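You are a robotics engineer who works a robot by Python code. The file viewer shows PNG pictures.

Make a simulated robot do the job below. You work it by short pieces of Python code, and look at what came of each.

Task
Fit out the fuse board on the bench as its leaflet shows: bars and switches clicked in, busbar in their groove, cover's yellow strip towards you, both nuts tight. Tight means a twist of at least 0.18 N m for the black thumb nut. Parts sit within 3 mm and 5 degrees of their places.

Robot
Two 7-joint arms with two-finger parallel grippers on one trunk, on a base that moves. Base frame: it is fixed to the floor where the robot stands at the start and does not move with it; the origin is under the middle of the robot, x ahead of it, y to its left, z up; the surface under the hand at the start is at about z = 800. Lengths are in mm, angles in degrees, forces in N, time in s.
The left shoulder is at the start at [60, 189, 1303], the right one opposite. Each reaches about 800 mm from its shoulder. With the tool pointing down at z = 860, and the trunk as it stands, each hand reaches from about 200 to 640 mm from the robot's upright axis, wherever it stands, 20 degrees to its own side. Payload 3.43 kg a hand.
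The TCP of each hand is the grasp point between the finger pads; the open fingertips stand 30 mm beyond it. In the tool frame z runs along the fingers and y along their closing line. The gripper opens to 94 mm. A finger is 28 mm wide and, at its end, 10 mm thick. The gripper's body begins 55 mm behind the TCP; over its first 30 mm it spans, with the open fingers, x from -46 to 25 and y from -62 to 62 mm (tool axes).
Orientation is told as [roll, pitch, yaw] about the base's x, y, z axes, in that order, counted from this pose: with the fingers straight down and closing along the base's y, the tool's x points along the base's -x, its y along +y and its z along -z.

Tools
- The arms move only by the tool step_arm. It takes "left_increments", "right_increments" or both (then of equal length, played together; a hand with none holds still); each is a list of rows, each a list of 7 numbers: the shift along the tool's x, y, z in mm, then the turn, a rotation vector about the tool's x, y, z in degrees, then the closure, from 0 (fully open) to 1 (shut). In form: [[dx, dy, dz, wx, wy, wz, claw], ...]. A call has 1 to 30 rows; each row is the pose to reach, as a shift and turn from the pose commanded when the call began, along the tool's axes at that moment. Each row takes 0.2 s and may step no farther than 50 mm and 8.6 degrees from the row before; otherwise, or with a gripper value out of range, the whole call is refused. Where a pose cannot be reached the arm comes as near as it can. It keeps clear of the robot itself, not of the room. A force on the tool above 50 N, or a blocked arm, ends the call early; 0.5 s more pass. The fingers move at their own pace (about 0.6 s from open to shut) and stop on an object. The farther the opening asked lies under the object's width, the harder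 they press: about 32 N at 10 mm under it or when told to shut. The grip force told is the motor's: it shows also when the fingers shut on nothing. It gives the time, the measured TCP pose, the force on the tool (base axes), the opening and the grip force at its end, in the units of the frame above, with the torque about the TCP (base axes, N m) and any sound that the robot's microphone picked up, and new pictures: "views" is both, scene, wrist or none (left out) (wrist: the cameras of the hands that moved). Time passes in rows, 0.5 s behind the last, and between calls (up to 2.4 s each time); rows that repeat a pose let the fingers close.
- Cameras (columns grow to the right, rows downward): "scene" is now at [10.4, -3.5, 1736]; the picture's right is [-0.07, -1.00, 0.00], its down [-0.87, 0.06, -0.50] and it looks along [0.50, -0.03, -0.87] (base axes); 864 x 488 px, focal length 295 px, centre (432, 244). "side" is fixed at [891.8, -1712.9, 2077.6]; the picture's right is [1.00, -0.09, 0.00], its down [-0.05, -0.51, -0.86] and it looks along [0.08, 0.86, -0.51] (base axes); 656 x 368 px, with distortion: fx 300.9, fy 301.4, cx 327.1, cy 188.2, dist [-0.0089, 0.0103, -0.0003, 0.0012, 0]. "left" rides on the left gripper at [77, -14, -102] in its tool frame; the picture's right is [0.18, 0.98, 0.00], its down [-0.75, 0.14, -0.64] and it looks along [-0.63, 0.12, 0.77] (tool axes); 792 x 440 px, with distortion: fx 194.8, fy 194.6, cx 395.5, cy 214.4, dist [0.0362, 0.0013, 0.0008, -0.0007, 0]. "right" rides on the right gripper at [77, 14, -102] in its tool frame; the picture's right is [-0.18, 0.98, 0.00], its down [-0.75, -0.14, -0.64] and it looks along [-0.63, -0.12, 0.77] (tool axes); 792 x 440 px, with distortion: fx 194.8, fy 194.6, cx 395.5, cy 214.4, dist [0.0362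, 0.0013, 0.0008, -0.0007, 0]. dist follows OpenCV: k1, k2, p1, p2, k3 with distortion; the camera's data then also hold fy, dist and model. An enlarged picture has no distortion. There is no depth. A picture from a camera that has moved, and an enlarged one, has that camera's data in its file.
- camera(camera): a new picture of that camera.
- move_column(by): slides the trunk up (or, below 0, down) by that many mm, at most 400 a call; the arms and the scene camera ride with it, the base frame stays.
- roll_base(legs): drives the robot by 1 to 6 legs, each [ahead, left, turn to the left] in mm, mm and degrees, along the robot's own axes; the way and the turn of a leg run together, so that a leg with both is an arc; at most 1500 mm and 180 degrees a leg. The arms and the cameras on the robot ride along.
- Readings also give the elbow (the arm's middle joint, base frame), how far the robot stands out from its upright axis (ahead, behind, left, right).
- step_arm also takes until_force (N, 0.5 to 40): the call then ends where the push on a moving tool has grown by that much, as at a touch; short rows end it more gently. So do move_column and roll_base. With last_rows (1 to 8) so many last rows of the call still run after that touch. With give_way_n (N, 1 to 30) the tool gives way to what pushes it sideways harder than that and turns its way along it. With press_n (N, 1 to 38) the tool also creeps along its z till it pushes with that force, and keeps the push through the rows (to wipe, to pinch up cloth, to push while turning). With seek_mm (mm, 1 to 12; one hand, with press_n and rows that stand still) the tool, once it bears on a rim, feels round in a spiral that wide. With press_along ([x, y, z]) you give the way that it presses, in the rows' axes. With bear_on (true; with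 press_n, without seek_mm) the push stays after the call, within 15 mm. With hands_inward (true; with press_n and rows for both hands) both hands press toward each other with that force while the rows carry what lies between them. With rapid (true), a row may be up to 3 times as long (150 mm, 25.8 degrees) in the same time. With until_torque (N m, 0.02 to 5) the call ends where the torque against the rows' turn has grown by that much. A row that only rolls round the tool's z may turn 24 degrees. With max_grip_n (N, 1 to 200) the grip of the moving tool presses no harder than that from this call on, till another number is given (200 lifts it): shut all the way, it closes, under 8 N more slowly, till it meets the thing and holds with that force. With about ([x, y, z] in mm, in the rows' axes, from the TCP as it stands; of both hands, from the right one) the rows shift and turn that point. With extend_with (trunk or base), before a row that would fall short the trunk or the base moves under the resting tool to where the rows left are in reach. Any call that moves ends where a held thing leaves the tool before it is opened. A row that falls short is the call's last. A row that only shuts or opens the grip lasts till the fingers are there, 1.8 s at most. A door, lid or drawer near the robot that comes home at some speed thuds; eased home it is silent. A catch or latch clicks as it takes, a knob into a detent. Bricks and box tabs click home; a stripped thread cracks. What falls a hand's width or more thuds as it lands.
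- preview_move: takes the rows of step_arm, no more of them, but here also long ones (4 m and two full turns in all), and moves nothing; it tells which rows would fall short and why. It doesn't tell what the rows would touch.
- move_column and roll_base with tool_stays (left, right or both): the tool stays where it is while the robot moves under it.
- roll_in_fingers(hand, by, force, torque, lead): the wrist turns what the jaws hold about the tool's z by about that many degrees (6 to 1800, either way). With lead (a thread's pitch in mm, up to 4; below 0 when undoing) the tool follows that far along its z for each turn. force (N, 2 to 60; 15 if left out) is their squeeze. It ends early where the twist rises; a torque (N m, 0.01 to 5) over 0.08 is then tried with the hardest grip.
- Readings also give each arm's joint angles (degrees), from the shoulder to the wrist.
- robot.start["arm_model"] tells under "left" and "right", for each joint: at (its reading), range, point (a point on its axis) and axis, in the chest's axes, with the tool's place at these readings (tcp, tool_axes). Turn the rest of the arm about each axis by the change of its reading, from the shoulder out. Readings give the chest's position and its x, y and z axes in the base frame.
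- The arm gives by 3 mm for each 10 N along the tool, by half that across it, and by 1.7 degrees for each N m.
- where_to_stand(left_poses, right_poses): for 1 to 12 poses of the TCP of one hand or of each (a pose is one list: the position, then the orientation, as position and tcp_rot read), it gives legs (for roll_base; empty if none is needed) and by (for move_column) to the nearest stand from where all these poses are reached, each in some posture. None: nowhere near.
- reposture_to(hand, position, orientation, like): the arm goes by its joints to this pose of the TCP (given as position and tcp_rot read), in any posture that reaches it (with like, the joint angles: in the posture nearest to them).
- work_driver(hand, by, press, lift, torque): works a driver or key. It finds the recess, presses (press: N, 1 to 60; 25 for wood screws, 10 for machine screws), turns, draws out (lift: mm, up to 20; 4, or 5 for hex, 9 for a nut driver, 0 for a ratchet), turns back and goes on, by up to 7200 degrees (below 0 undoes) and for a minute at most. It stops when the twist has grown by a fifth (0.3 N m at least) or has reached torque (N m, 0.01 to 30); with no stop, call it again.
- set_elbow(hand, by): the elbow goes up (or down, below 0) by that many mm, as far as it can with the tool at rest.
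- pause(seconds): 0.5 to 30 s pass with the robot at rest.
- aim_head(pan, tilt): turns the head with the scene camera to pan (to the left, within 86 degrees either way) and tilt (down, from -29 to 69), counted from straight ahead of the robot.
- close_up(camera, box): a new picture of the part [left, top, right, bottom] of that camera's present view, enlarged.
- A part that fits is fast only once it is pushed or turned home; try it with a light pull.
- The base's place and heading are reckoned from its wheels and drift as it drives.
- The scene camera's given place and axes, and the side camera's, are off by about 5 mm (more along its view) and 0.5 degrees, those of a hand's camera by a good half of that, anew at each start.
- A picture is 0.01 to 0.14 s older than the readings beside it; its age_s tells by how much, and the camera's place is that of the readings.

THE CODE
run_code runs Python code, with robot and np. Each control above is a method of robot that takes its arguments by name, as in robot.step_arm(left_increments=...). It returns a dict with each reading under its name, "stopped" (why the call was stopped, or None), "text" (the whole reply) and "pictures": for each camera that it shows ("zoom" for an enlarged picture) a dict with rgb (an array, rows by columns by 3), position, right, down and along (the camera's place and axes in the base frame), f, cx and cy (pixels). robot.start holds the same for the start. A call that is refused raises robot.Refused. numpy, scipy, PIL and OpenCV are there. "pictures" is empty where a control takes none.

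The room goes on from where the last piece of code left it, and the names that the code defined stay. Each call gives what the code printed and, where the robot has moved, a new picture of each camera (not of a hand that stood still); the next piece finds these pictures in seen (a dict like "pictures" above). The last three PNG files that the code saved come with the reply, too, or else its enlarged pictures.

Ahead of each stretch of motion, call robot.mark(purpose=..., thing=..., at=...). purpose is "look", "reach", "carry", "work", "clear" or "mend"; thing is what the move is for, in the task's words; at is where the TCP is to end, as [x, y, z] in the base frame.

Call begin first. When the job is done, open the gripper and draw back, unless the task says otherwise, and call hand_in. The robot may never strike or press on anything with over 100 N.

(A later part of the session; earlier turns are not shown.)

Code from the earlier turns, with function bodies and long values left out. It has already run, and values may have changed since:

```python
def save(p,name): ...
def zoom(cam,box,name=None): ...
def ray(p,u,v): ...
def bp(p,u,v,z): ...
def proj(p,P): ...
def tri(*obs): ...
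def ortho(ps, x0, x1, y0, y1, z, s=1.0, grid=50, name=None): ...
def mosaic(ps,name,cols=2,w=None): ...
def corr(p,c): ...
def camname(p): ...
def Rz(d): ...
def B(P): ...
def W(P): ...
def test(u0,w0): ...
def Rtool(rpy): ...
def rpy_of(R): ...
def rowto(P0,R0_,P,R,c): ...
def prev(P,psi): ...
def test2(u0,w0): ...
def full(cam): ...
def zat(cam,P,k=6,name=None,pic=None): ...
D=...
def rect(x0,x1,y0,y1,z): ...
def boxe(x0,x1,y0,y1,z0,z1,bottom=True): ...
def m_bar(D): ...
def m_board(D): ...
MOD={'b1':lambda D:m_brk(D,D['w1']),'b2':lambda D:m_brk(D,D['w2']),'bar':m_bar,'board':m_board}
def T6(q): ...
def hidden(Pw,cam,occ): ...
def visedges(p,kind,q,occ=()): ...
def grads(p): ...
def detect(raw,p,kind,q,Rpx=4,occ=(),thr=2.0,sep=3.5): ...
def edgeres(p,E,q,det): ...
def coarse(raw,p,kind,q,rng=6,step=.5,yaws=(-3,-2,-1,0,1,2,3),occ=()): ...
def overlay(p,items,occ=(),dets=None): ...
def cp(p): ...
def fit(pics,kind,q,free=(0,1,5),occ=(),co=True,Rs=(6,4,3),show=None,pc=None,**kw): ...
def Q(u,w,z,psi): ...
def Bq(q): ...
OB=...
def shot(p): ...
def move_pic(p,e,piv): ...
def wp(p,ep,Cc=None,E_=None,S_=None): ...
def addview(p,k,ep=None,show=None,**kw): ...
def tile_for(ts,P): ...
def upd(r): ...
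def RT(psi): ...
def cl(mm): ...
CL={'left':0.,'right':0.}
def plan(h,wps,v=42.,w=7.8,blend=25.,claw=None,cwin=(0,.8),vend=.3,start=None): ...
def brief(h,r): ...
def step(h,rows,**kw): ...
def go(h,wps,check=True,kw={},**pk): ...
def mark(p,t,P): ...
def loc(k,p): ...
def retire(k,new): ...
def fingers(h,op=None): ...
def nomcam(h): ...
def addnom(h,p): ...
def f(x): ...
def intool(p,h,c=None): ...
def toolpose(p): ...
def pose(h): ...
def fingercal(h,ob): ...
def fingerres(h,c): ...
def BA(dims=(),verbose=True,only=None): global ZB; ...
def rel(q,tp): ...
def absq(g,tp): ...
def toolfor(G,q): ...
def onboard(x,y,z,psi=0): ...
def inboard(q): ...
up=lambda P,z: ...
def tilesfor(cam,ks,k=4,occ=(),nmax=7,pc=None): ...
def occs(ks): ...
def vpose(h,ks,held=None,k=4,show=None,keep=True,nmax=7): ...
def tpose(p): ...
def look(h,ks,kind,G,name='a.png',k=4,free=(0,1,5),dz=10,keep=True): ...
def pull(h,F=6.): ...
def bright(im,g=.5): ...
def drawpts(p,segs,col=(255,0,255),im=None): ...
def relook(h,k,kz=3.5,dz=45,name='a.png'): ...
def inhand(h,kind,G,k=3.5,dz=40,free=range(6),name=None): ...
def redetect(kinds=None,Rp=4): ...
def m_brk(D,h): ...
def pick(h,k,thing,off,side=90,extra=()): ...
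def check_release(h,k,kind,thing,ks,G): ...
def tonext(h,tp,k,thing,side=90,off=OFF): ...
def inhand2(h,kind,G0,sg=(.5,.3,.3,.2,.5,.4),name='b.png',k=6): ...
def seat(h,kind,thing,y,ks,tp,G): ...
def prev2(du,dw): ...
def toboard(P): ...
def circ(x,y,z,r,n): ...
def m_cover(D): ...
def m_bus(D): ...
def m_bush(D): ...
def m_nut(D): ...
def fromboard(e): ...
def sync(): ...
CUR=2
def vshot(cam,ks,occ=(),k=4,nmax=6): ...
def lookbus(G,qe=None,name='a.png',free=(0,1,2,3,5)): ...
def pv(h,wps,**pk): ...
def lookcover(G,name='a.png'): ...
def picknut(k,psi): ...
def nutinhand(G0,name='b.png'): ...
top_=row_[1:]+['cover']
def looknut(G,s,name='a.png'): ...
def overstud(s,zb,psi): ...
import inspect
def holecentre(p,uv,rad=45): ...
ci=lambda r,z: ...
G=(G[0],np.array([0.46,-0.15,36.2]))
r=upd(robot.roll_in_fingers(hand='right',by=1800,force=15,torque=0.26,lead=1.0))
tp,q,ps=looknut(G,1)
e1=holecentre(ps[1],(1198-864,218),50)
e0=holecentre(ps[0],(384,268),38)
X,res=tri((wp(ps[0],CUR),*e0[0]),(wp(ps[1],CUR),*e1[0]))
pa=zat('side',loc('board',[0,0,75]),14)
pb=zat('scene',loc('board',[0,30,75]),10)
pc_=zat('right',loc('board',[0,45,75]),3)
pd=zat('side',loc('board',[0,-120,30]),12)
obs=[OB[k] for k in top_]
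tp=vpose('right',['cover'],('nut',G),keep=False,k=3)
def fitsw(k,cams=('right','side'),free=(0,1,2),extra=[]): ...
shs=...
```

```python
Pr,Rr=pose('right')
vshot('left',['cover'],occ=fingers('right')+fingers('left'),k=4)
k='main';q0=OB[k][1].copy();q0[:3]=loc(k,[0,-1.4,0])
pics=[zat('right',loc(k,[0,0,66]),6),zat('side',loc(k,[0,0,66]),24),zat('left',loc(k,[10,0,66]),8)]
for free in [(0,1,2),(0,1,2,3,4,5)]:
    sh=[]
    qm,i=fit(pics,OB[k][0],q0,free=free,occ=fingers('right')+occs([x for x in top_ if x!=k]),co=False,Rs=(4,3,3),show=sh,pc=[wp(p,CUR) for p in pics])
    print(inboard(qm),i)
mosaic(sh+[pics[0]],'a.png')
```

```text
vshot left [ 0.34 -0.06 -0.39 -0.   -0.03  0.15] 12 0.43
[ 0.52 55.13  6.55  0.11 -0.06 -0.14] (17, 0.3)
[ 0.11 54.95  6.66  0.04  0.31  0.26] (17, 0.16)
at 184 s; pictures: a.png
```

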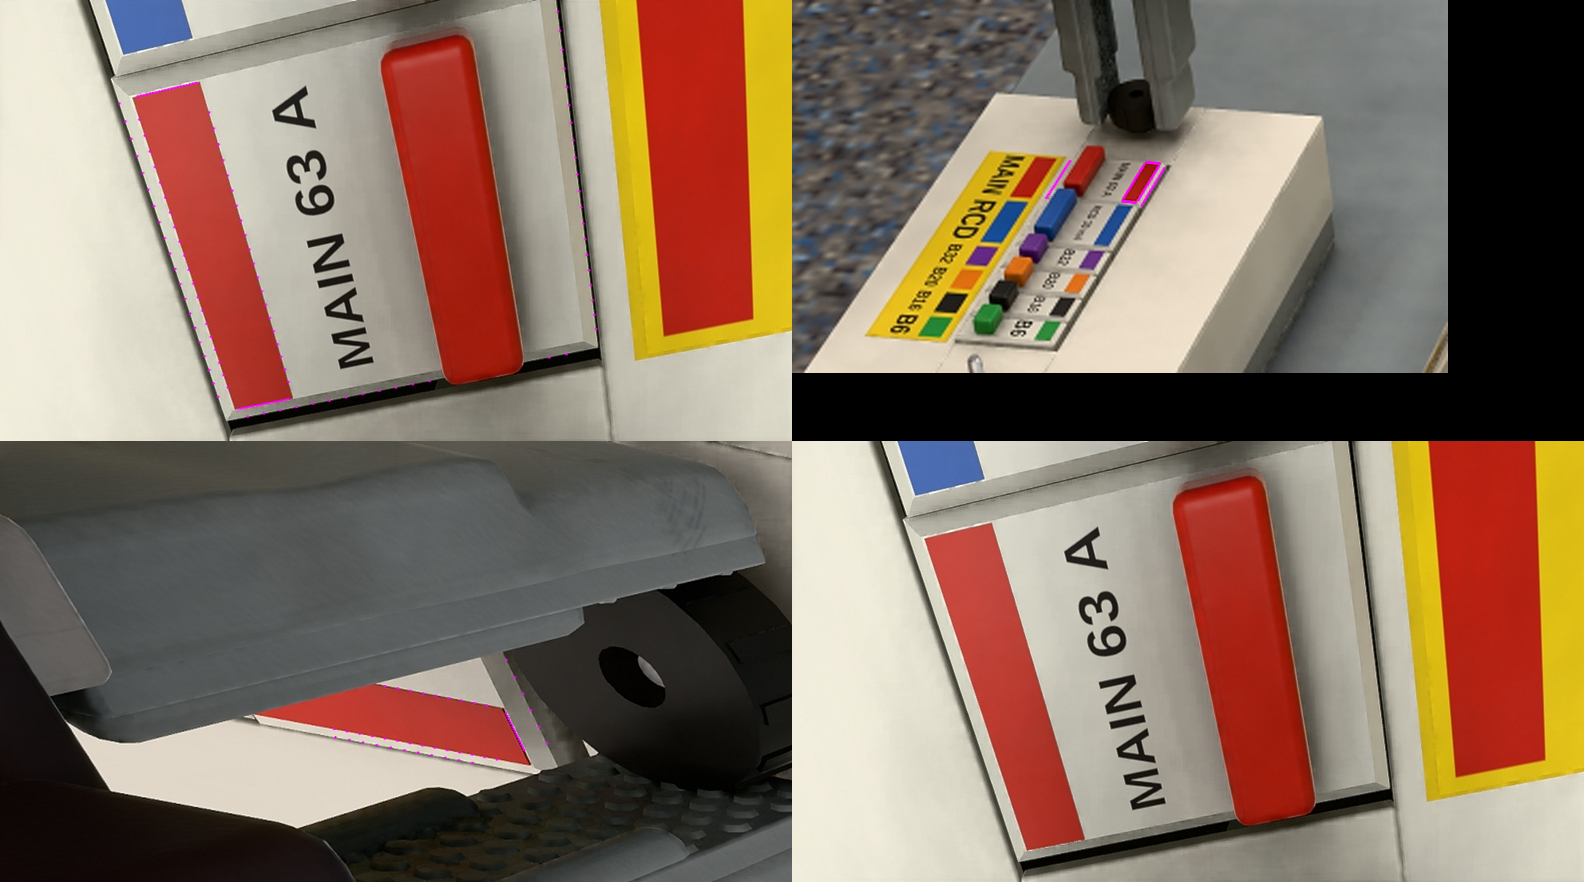

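```python
import types
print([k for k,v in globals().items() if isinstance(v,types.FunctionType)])
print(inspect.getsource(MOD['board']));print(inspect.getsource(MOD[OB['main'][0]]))
print({k:round(float(v),2) for k,v in D.items()})
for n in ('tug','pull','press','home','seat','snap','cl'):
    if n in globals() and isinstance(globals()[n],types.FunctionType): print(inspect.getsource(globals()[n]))
mosaic([zat('scene',loc('board',[-15,-10,74]),16),zat('right',loc('board',[0,-25,74]),3),zat('side',loc('board',[-5,60,78]),36),zat('side',loc('board',[-5,-70,78]),36)],'a.png')
```

```text
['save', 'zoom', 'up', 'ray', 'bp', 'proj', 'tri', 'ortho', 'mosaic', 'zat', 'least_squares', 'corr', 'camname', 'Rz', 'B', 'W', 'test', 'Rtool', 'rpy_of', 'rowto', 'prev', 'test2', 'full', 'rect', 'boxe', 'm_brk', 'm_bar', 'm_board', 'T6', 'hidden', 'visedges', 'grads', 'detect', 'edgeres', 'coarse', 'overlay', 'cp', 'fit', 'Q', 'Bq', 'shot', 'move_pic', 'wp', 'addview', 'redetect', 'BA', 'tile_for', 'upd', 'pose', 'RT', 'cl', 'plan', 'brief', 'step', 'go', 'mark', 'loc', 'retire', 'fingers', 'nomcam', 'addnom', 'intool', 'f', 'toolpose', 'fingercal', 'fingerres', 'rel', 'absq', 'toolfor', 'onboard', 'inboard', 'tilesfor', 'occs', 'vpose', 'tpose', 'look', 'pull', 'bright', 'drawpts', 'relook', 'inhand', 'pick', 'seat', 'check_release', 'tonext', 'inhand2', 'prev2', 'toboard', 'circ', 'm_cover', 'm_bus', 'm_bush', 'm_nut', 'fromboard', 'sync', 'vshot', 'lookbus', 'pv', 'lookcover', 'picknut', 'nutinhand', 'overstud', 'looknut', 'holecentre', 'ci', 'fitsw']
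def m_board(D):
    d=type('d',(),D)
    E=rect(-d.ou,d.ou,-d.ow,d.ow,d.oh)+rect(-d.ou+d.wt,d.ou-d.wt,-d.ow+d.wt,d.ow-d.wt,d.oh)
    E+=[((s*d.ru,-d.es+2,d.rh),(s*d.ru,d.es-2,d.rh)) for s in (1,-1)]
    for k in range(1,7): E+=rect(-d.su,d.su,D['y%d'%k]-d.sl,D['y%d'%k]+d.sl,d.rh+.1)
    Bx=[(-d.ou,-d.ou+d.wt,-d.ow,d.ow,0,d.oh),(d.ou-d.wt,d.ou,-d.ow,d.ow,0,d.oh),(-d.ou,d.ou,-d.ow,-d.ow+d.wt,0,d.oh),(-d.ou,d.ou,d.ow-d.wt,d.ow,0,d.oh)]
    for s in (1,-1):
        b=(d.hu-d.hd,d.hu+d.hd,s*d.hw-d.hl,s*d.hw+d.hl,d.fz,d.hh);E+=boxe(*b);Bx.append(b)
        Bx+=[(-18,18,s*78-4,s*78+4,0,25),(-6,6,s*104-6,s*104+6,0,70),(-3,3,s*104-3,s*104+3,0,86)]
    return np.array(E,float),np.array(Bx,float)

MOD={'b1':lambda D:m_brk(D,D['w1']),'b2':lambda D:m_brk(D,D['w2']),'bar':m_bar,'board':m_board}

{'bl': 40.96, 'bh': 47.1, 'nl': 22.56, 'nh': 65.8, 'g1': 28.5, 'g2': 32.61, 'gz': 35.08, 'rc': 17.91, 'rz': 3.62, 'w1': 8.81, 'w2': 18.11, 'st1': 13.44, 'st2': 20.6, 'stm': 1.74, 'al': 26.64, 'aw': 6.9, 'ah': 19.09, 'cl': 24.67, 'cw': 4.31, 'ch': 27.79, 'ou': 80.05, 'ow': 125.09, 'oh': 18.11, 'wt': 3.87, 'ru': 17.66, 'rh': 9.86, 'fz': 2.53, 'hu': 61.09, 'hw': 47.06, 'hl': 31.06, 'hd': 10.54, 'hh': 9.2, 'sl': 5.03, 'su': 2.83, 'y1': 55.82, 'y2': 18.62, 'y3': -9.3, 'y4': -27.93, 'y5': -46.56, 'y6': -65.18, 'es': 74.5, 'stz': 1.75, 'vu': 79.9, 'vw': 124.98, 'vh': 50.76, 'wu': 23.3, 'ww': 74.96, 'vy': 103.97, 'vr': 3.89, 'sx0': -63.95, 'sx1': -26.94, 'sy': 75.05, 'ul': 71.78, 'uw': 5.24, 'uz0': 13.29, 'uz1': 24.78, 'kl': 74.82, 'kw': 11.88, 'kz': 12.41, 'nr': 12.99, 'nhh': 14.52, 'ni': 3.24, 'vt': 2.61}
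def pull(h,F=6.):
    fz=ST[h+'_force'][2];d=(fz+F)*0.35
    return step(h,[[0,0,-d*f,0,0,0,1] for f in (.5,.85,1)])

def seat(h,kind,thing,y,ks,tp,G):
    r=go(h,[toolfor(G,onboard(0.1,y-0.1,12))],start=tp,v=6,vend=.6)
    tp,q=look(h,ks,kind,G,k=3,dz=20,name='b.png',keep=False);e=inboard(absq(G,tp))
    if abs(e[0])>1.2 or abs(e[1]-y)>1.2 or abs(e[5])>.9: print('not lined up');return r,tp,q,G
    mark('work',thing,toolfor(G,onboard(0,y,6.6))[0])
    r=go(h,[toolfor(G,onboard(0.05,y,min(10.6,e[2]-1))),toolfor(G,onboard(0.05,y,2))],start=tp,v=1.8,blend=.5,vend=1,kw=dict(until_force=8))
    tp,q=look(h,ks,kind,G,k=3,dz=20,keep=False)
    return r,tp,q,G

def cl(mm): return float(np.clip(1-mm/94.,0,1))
at 184 s; pictures: a.png
```

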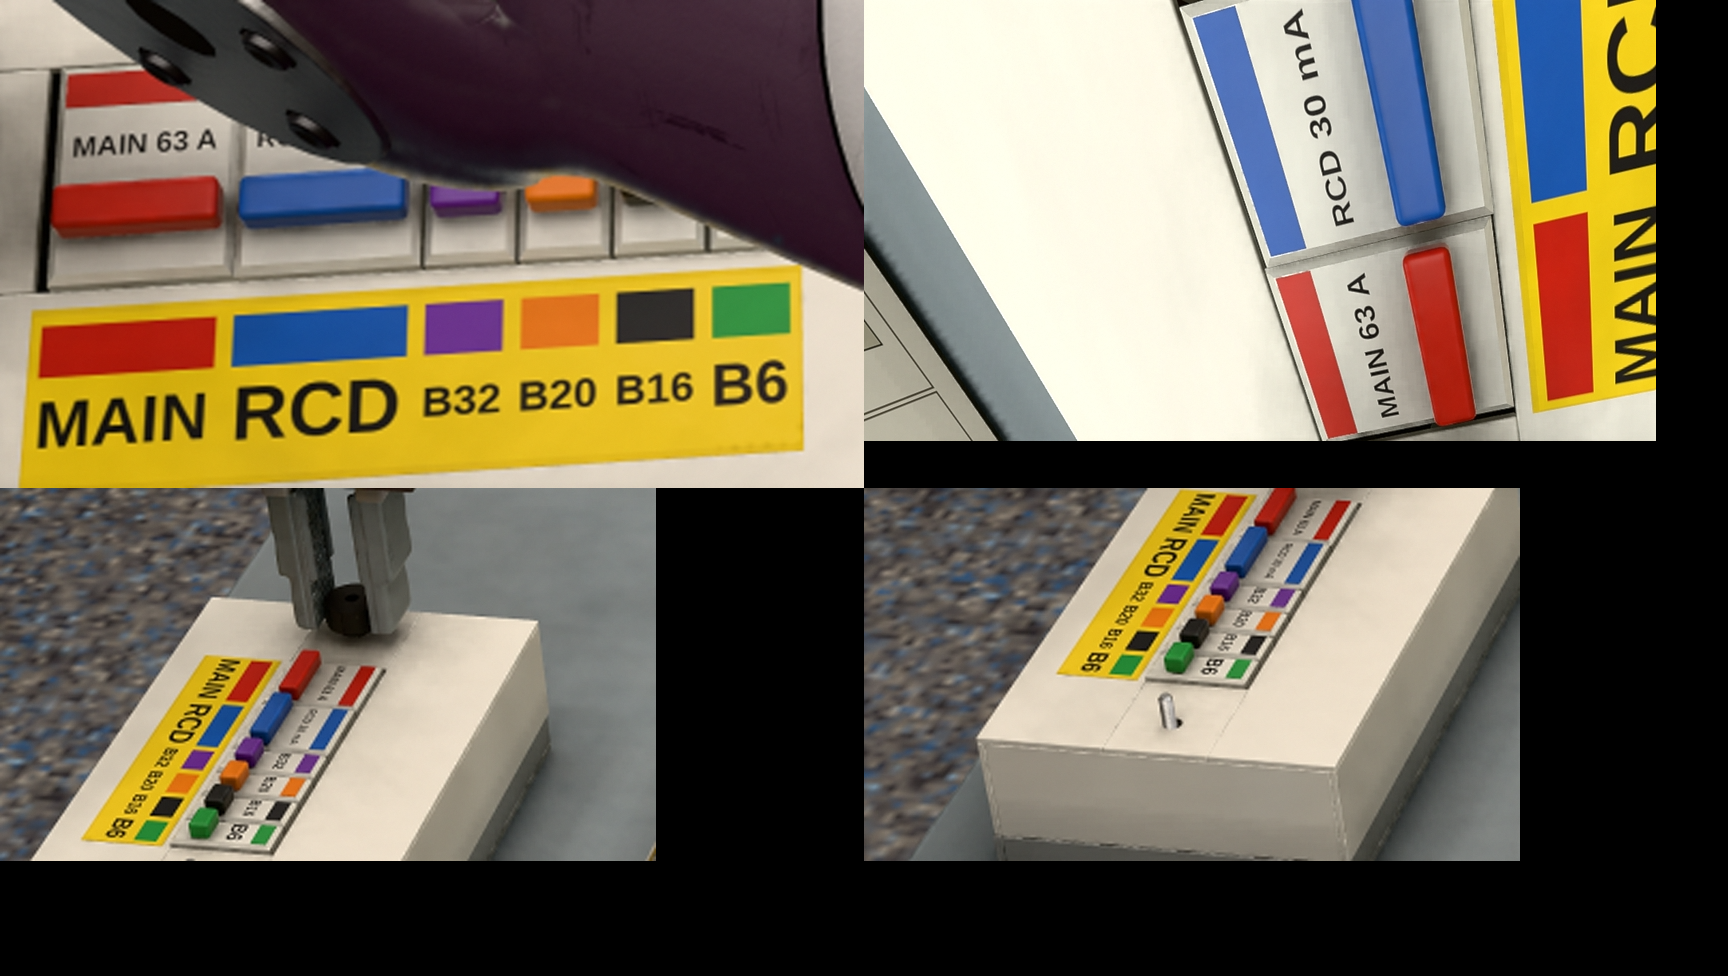

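```python
import linecache
src=[(k,v[2]) for k,v in linecache.cache.items() if len(v)>2 and any('press_n' in l for l in v[2]) and 'site-packages' not in k]
for k,ls in src: print(k,[l.strip()[:260] for l in ls if 'press_n' in l])
pL=[zat('right',loc('board',[-9,56,78]),6),zat('scene',loc('board',[-9,56,78]),36),zat('side',loc('board',[-9,56,78]),36)]
mosaic(pL,'a.png')
```

```text
code86 ["r=step('right',[[0.4,0.2,0,0,0,0,1.0],[0.75,0.35,0,0,0,0,1.0],[0.75,0.35,0,0,0,0,1.0]],press_n=5)"]
code91 ["r=step('right',rows,press_n=4,until_torque=0.15)"]
at 184 s; pictures: a.png
```

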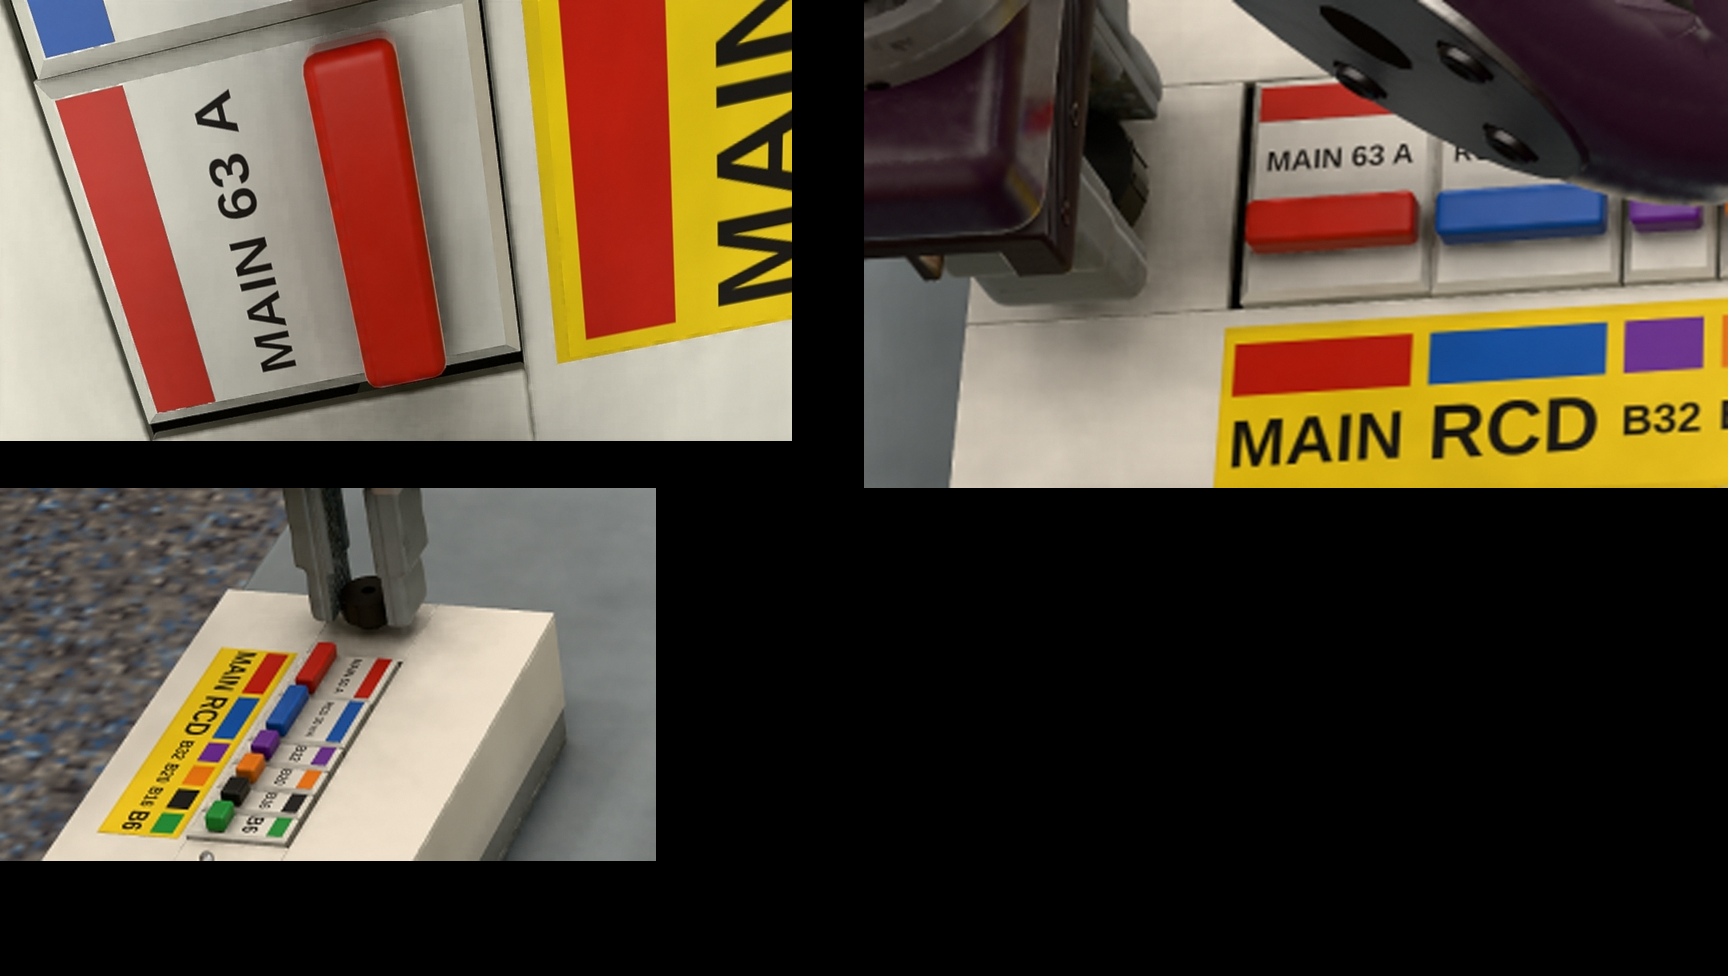

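```python
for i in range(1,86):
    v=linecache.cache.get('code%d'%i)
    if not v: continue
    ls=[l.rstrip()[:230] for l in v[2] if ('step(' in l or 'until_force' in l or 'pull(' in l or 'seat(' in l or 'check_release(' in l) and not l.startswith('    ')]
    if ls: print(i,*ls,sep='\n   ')
p=wp(pL[0],CUR)
for z in (80,82):
    print(z,[toboard(bp(p,u,v,loc('board',[0,0,z])[2])) for u,v in [(320,150),(357,330),(412,150),(440,330),(405,383),(350,55)]])
```

```text
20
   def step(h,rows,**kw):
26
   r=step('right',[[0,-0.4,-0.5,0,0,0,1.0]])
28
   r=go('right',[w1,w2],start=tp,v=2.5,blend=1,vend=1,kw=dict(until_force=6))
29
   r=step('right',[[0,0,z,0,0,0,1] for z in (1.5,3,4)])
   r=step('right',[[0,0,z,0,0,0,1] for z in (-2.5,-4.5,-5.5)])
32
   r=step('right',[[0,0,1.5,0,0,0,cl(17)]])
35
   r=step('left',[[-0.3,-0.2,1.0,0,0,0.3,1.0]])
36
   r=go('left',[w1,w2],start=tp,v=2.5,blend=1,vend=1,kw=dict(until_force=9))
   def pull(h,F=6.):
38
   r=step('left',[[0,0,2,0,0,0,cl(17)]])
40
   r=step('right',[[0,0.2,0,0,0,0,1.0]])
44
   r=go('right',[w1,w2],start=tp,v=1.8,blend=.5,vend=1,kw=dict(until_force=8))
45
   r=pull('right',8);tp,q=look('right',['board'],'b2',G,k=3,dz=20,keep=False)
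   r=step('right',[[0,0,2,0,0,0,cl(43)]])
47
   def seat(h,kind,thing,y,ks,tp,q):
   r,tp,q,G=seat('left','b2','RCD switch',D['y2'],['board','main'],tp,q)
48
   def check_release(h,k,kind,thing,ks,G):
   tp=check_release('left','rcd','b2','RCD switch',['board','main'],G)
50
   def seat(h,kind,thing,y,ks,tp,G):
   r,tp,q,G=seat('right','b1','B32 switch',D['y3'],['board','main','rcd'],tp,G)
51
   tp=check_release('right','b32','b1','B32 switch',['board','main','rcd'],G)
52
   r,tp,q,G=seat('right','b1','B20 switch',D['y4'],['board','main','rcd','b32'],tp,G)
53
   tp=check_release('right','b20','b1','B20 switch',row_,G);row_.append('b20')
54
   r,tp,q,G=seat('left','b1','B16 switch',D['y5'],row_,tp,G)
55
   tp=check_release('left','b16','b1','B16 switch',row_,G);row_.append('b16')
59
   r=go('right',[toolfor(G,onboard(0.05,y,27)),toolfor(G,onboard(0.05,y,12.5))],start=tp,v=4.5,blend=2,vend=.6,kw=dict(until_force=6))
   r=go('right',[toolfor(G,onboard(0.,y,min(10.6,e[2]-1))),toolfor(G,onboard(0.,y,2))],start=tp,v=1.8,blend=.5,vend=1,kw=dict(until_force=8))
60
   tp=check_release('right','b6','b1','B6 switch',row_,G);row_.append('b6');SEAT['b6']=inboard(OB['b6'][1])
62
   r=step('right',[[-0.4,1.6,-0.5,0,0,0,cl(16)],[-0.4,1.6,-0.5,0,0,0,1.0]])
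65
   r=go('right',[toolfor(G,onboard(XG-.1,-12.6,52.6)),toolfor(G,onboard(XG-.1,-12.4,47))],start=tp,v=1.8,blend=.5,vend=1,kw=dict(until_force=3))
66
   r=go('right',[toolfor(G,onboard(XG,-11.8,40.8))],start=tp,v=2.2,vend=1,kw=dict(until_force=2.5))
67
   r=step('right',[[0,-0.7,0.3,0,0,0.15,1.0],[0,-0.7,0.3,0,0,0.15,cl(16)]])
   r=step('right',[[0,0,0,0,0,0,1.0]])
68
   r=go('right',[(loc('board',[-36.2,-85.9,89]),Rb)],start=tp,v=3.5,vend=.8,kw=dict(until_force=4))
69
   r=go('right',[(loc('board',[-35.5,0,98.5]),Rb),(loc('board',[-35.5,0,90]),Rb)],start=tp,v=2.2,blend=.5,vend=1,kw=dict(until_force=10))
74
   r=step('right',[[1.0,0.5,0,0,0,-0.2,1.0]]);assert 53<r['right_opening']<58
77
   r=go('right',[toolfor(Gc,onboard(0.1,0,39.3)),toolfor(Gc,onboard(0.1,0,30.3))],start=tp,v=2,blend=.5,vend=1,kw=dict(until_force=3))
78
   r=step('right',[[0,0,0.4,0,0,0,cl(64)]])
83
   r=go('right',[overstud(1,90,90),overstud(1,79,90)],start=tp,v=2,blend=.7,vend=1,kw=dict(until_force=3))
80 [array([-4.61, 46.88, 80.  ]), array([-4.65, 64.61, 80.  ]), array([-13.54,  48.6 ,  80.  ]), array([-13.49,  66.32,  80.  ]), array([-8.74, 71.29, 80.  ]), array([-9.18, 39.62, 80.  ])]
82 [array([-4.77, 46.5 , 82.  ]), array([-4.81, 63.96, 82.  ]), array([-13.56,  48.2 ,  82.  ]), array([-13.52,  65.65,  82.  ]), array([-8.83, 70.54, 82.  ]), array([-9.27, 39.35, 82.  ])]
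at 184 s; pictures: none, as the robot has not moved
```

```python
qm2=OB['main'][1].copy();qm2[:3]=loc('board',[0.5,55.05,6.6]);OB['main']=('b2',qm2)
qr2=OB['rcd'][1].copy();qr2[:3]=loc('board',[0.16,18.25,6.75]);OB['rcd']=('b2',qr2)
tp=vpose('right',top_,('nut',G),keep=False,k=4);print(toboard(tp[0]))
R9=RT(89.8);Pe=loc('board',[-9.1,55,107.2])
mark('mend','MAIN switch',Pe)
CL['right']=cl(34)
rows=[[0,0,0,0,0,0,cl(34)]]+plan('right',[(up(tp[0],925),R9),(loc('board',[-9.1,66,124]),R9),(loc('board',[-9.1,55,116]),R9),(Pe,R9)],start=tp,v=14,blend=6,claw=cl(19),cwin=(.5,.9),vend=.4)
print(np.round(rows,1)); print(robot.preview_move(right_increments=rows)['text'])
```

```text
vpose [ 0.09  2.3  -1.16  0.09  0.07  0.04] n 53 med 0.46
[ -0.1  103.21 110.38]
[[  0.    0.    0.    0.    0.    0.    0.6]
 [ -0.1  -0.   -6.7  -0.1   0.2  -0.    0.6]
 [  6.2   1.5 -14.4  -0.3   0.4  -0.1   0.6]
 [ 19.    4.5 -14.2  -0.3   0.4  -0.1   0.6]
 [ 31.8   7.6 -14.   -0.3   0.4  -0.1   0.7]
 [ 43.3   8.9  -9.5  -0.3   0.4  -0.1   0.7]
 [ 48.1   8.9  -2.   -0.3   0.4  -0.1   0.8]
 [ 48.2   9.    2.8  -0.3   0.4  -0.1   0.8]]
every row is in reach
at 184 s; pictures: scene, side, 1774_zoom.png, 1775_zoom.png, 1776_zoom.png
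```

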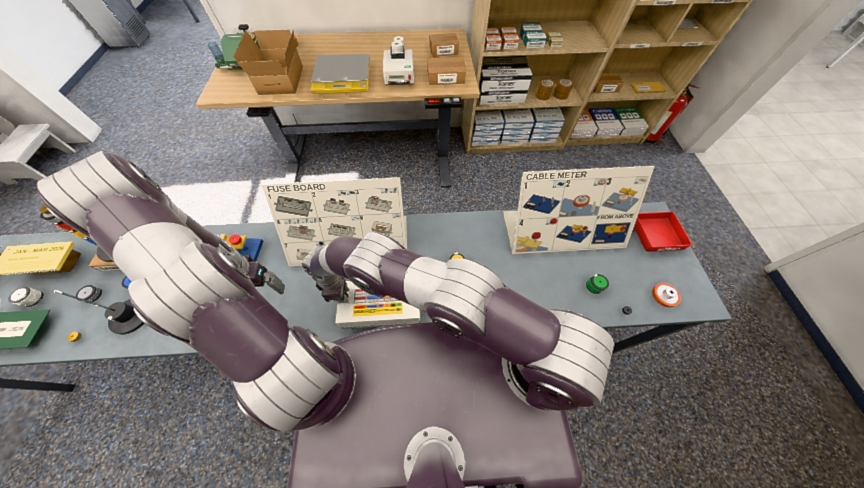

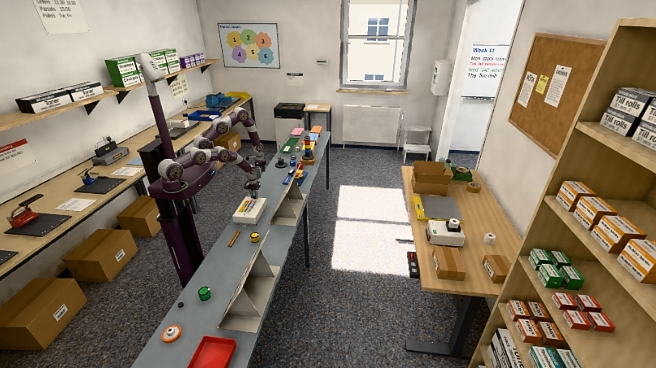

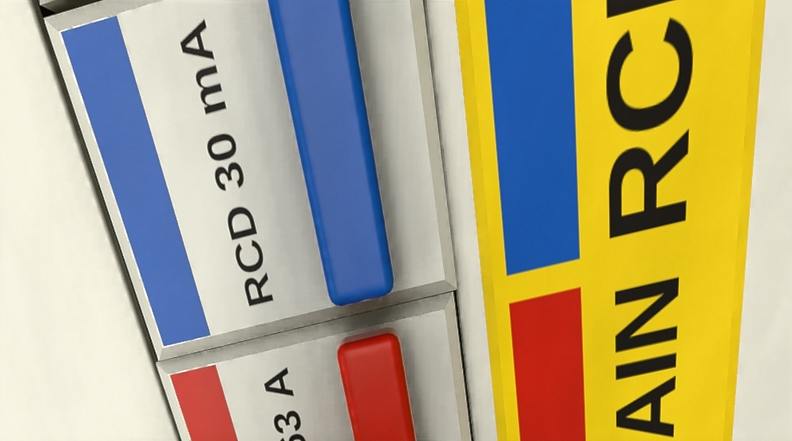

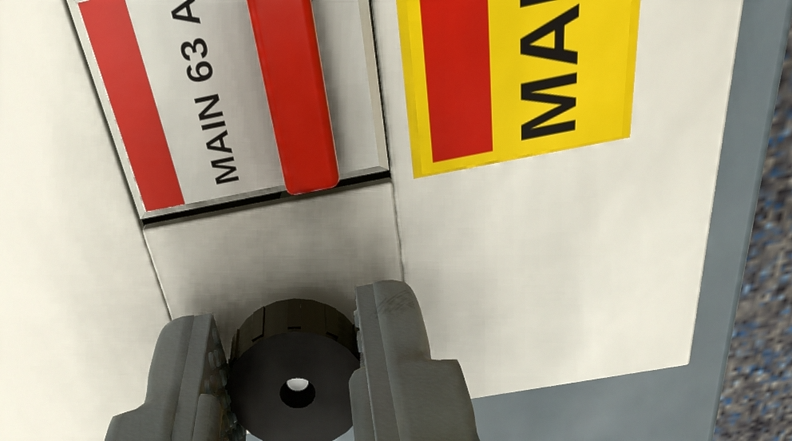

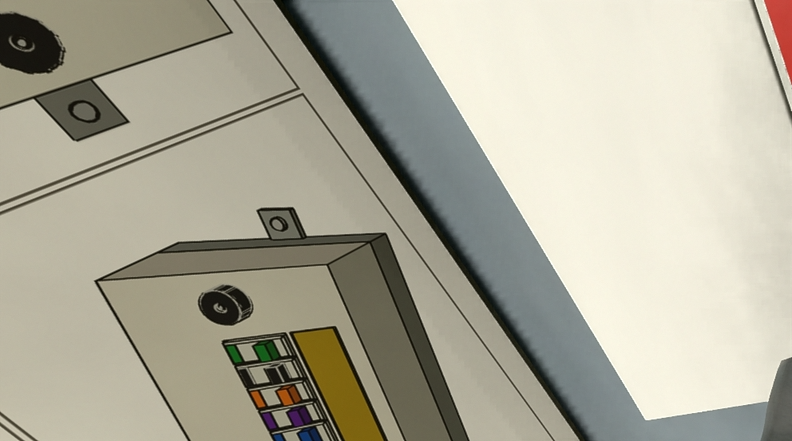

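```python
r=step('right',rows)
tp=vpose('right',top_,keep=False,k=4);print(toboard(tp[0]))
def lookmain(name='a.png'):
    ps=[zat('right',loc('board',[-5,52,78]),5),zat('left',loc('board',[0,75,80]),6),zat('side',loc('board',[0,60,80]),14),zat('scene',loc('board',[0,60,80]),14)]
    mosaic(ps,name);return ps
pm0=lookmain()
```

```text
right t 186.6 pos [463.52 265.5  908.1 ] rot [-0.18 -0.26 89.61] F [ 0.82 -0.02  0.8 ] T [0.03 0.01 0.  ] open 18.1 grip 0.0 | stop: None | ["right joints allow a turn about the tool's z of: [200.0, -130.0]"]
vpose [ 2.06  0.73 -0.26 -0.09  0.15  0.14] n 64 med 0.28
[ -9.02  54.   107.5 ]
at 187 s; pictures: scene, right, side, a.png
```

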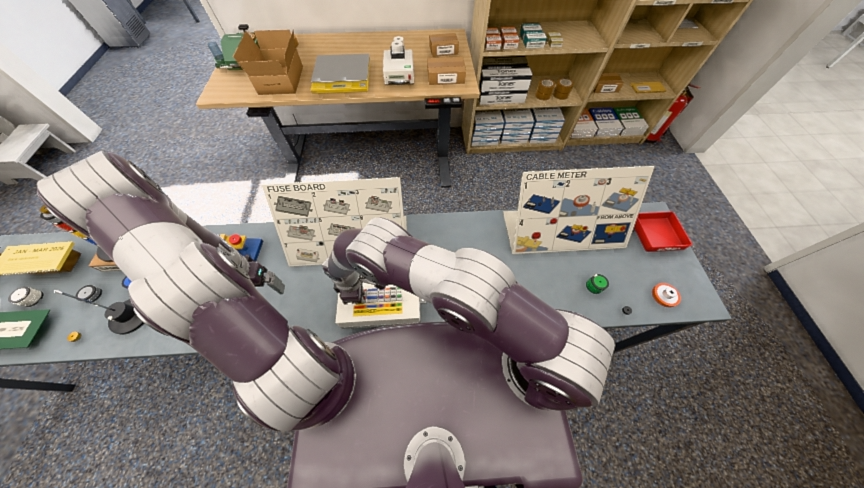

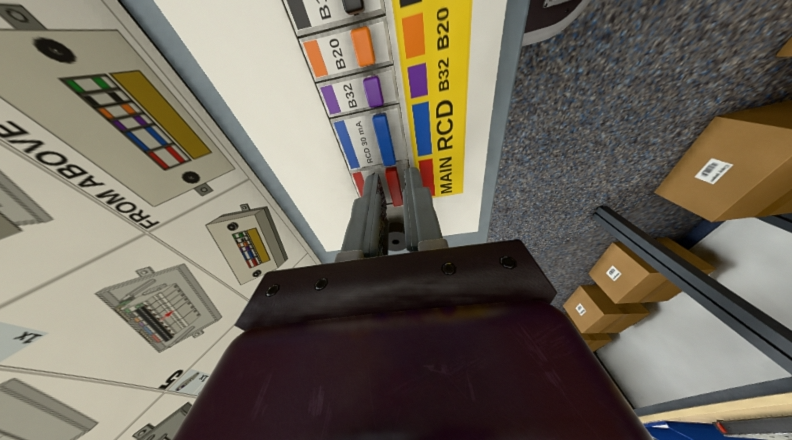

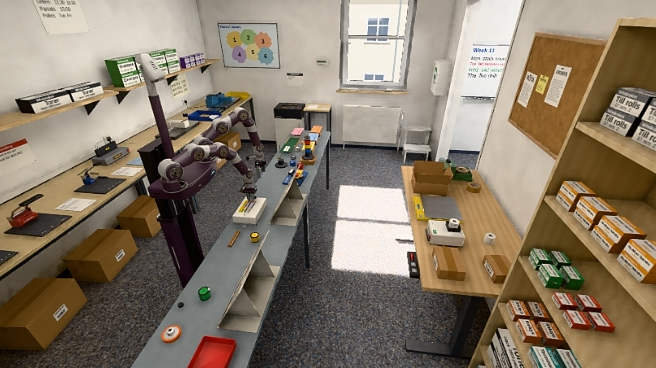

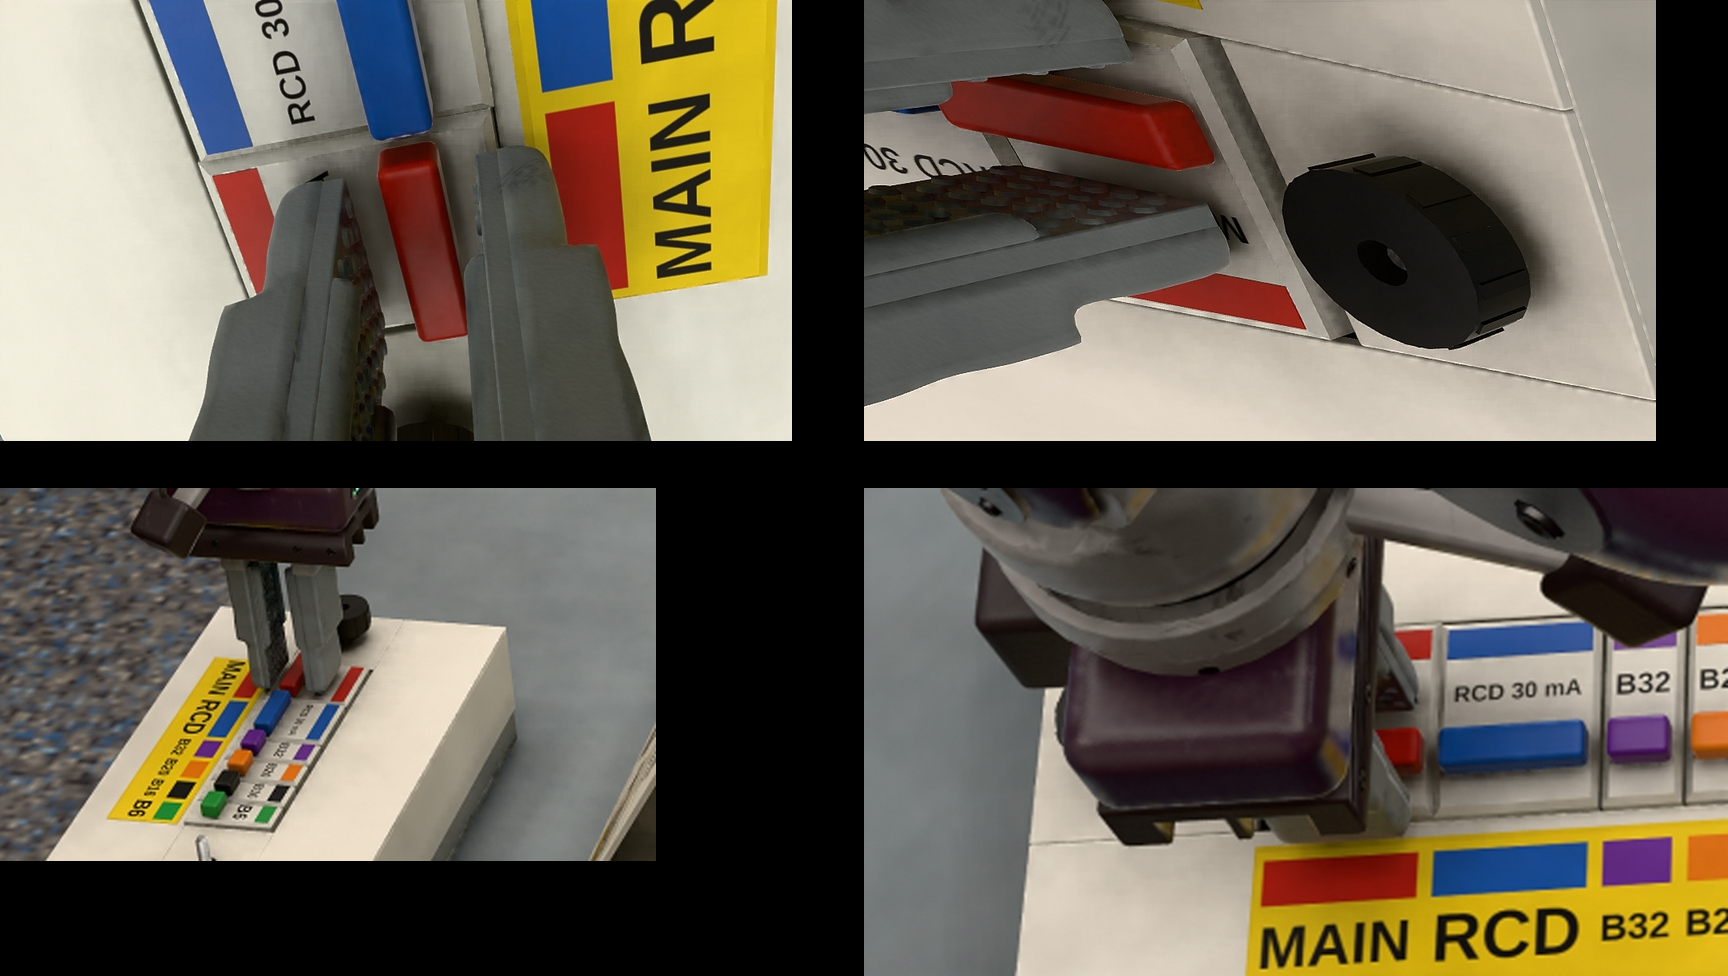

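```python
mark('mend','MAIN switch',loc('board',[-9.1,55,106.3]))
r=step('right',[[-1.0,0.1,1.2,0,0,0,cl(14)],[-1.0,0.1,1.2,0,0,0,1.0]])
def fitmain(name='b.png',dz=0,keys=('main','rcd')):
    tp=vpose('right',top_[2:],keep=False,k=4);print('tcp',toboard(tp[0]));shs=[];out={}
    for k in keys:
        pics=[zat('right',loc(k,[0,0,66]),5),zat('side',loc(k,[0,0,66]),24),zat('left',loc(k,[10,0,66]),6)];sh=[]
        q0=OB[k][1].copy();q0[2]+=dz*(k==keys[0])
        q,i=fit(pics,OB[k][0],q0,free=(0,1,2),occ=fingers('right')+occs([x for x in top_ if x!=k])+[(T6(onboard(0,104,74)),MOD['nut'](D)[1]+np.array([-1,1]*3)*1.5)],co=False,Rs=(6,4,3),show=sh,pc=[wp(p,CUR) for p in pics])
        print(k,inboard(q),i);out[k]=q;shs+=[sh[0],sh[2]]
    mosaic(shs,name);return tp,out
tp,o=fitmain('c.png')
assert 6<r['right_opening']<10
r=pull('right',6)
tp,o=fitmain();pm1=lookmain()
```

```text
right t 187.5 pos [465.82 268.32 907.33] rot [-0.02 -0.1  89.93] F [ 0.52 -0.5   0.5 ] T [ 0.02  0.   -0.02] open 8.6 grip 32.1 | stop: None | ["right joints allow a turn about the tool's z of: [200.0, -130.0]"]
vpose [-0.78  0.33 -0.44 -0.04  0.06 -0.05] n 77 med 0.26
tcp [ -9.01  55.89 106.69]
main [ 0.44 55.22  6.68  0.11 -0.06 -0.14] (18, 0.43)
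rcd [ 0.17 18.48  6.84 -0.19 -0.02  0.25] (15, 0.23)
right t 188.3 pos [465.77 268.33 907.33] rot [-0.01 -0.09 89.95] F [ 0.78  1.1  -7.2 ] T [ 0.08 -0.1   0.04] open 8.6 grip 32.0 | stop: None | ["right joints allow a turn about the tool's z of: [200.0, -130.0]"]
vpose [-0.72  0.28 -0.43 -0.03  0.06 -0.05] n 77 med 0.27
tcp [ -9.01  55.88 106.7 ]
main [ 0.51 55.23  6.67  0.11 -0.06 -0.14] (17, 0.35)
rcd [ 0.17 18.47  6.86 -0.19 -0.02  0.25] (15, 0.25)
at 188 s; pictures: scene, right, side, c.png, b.png, a.png
```

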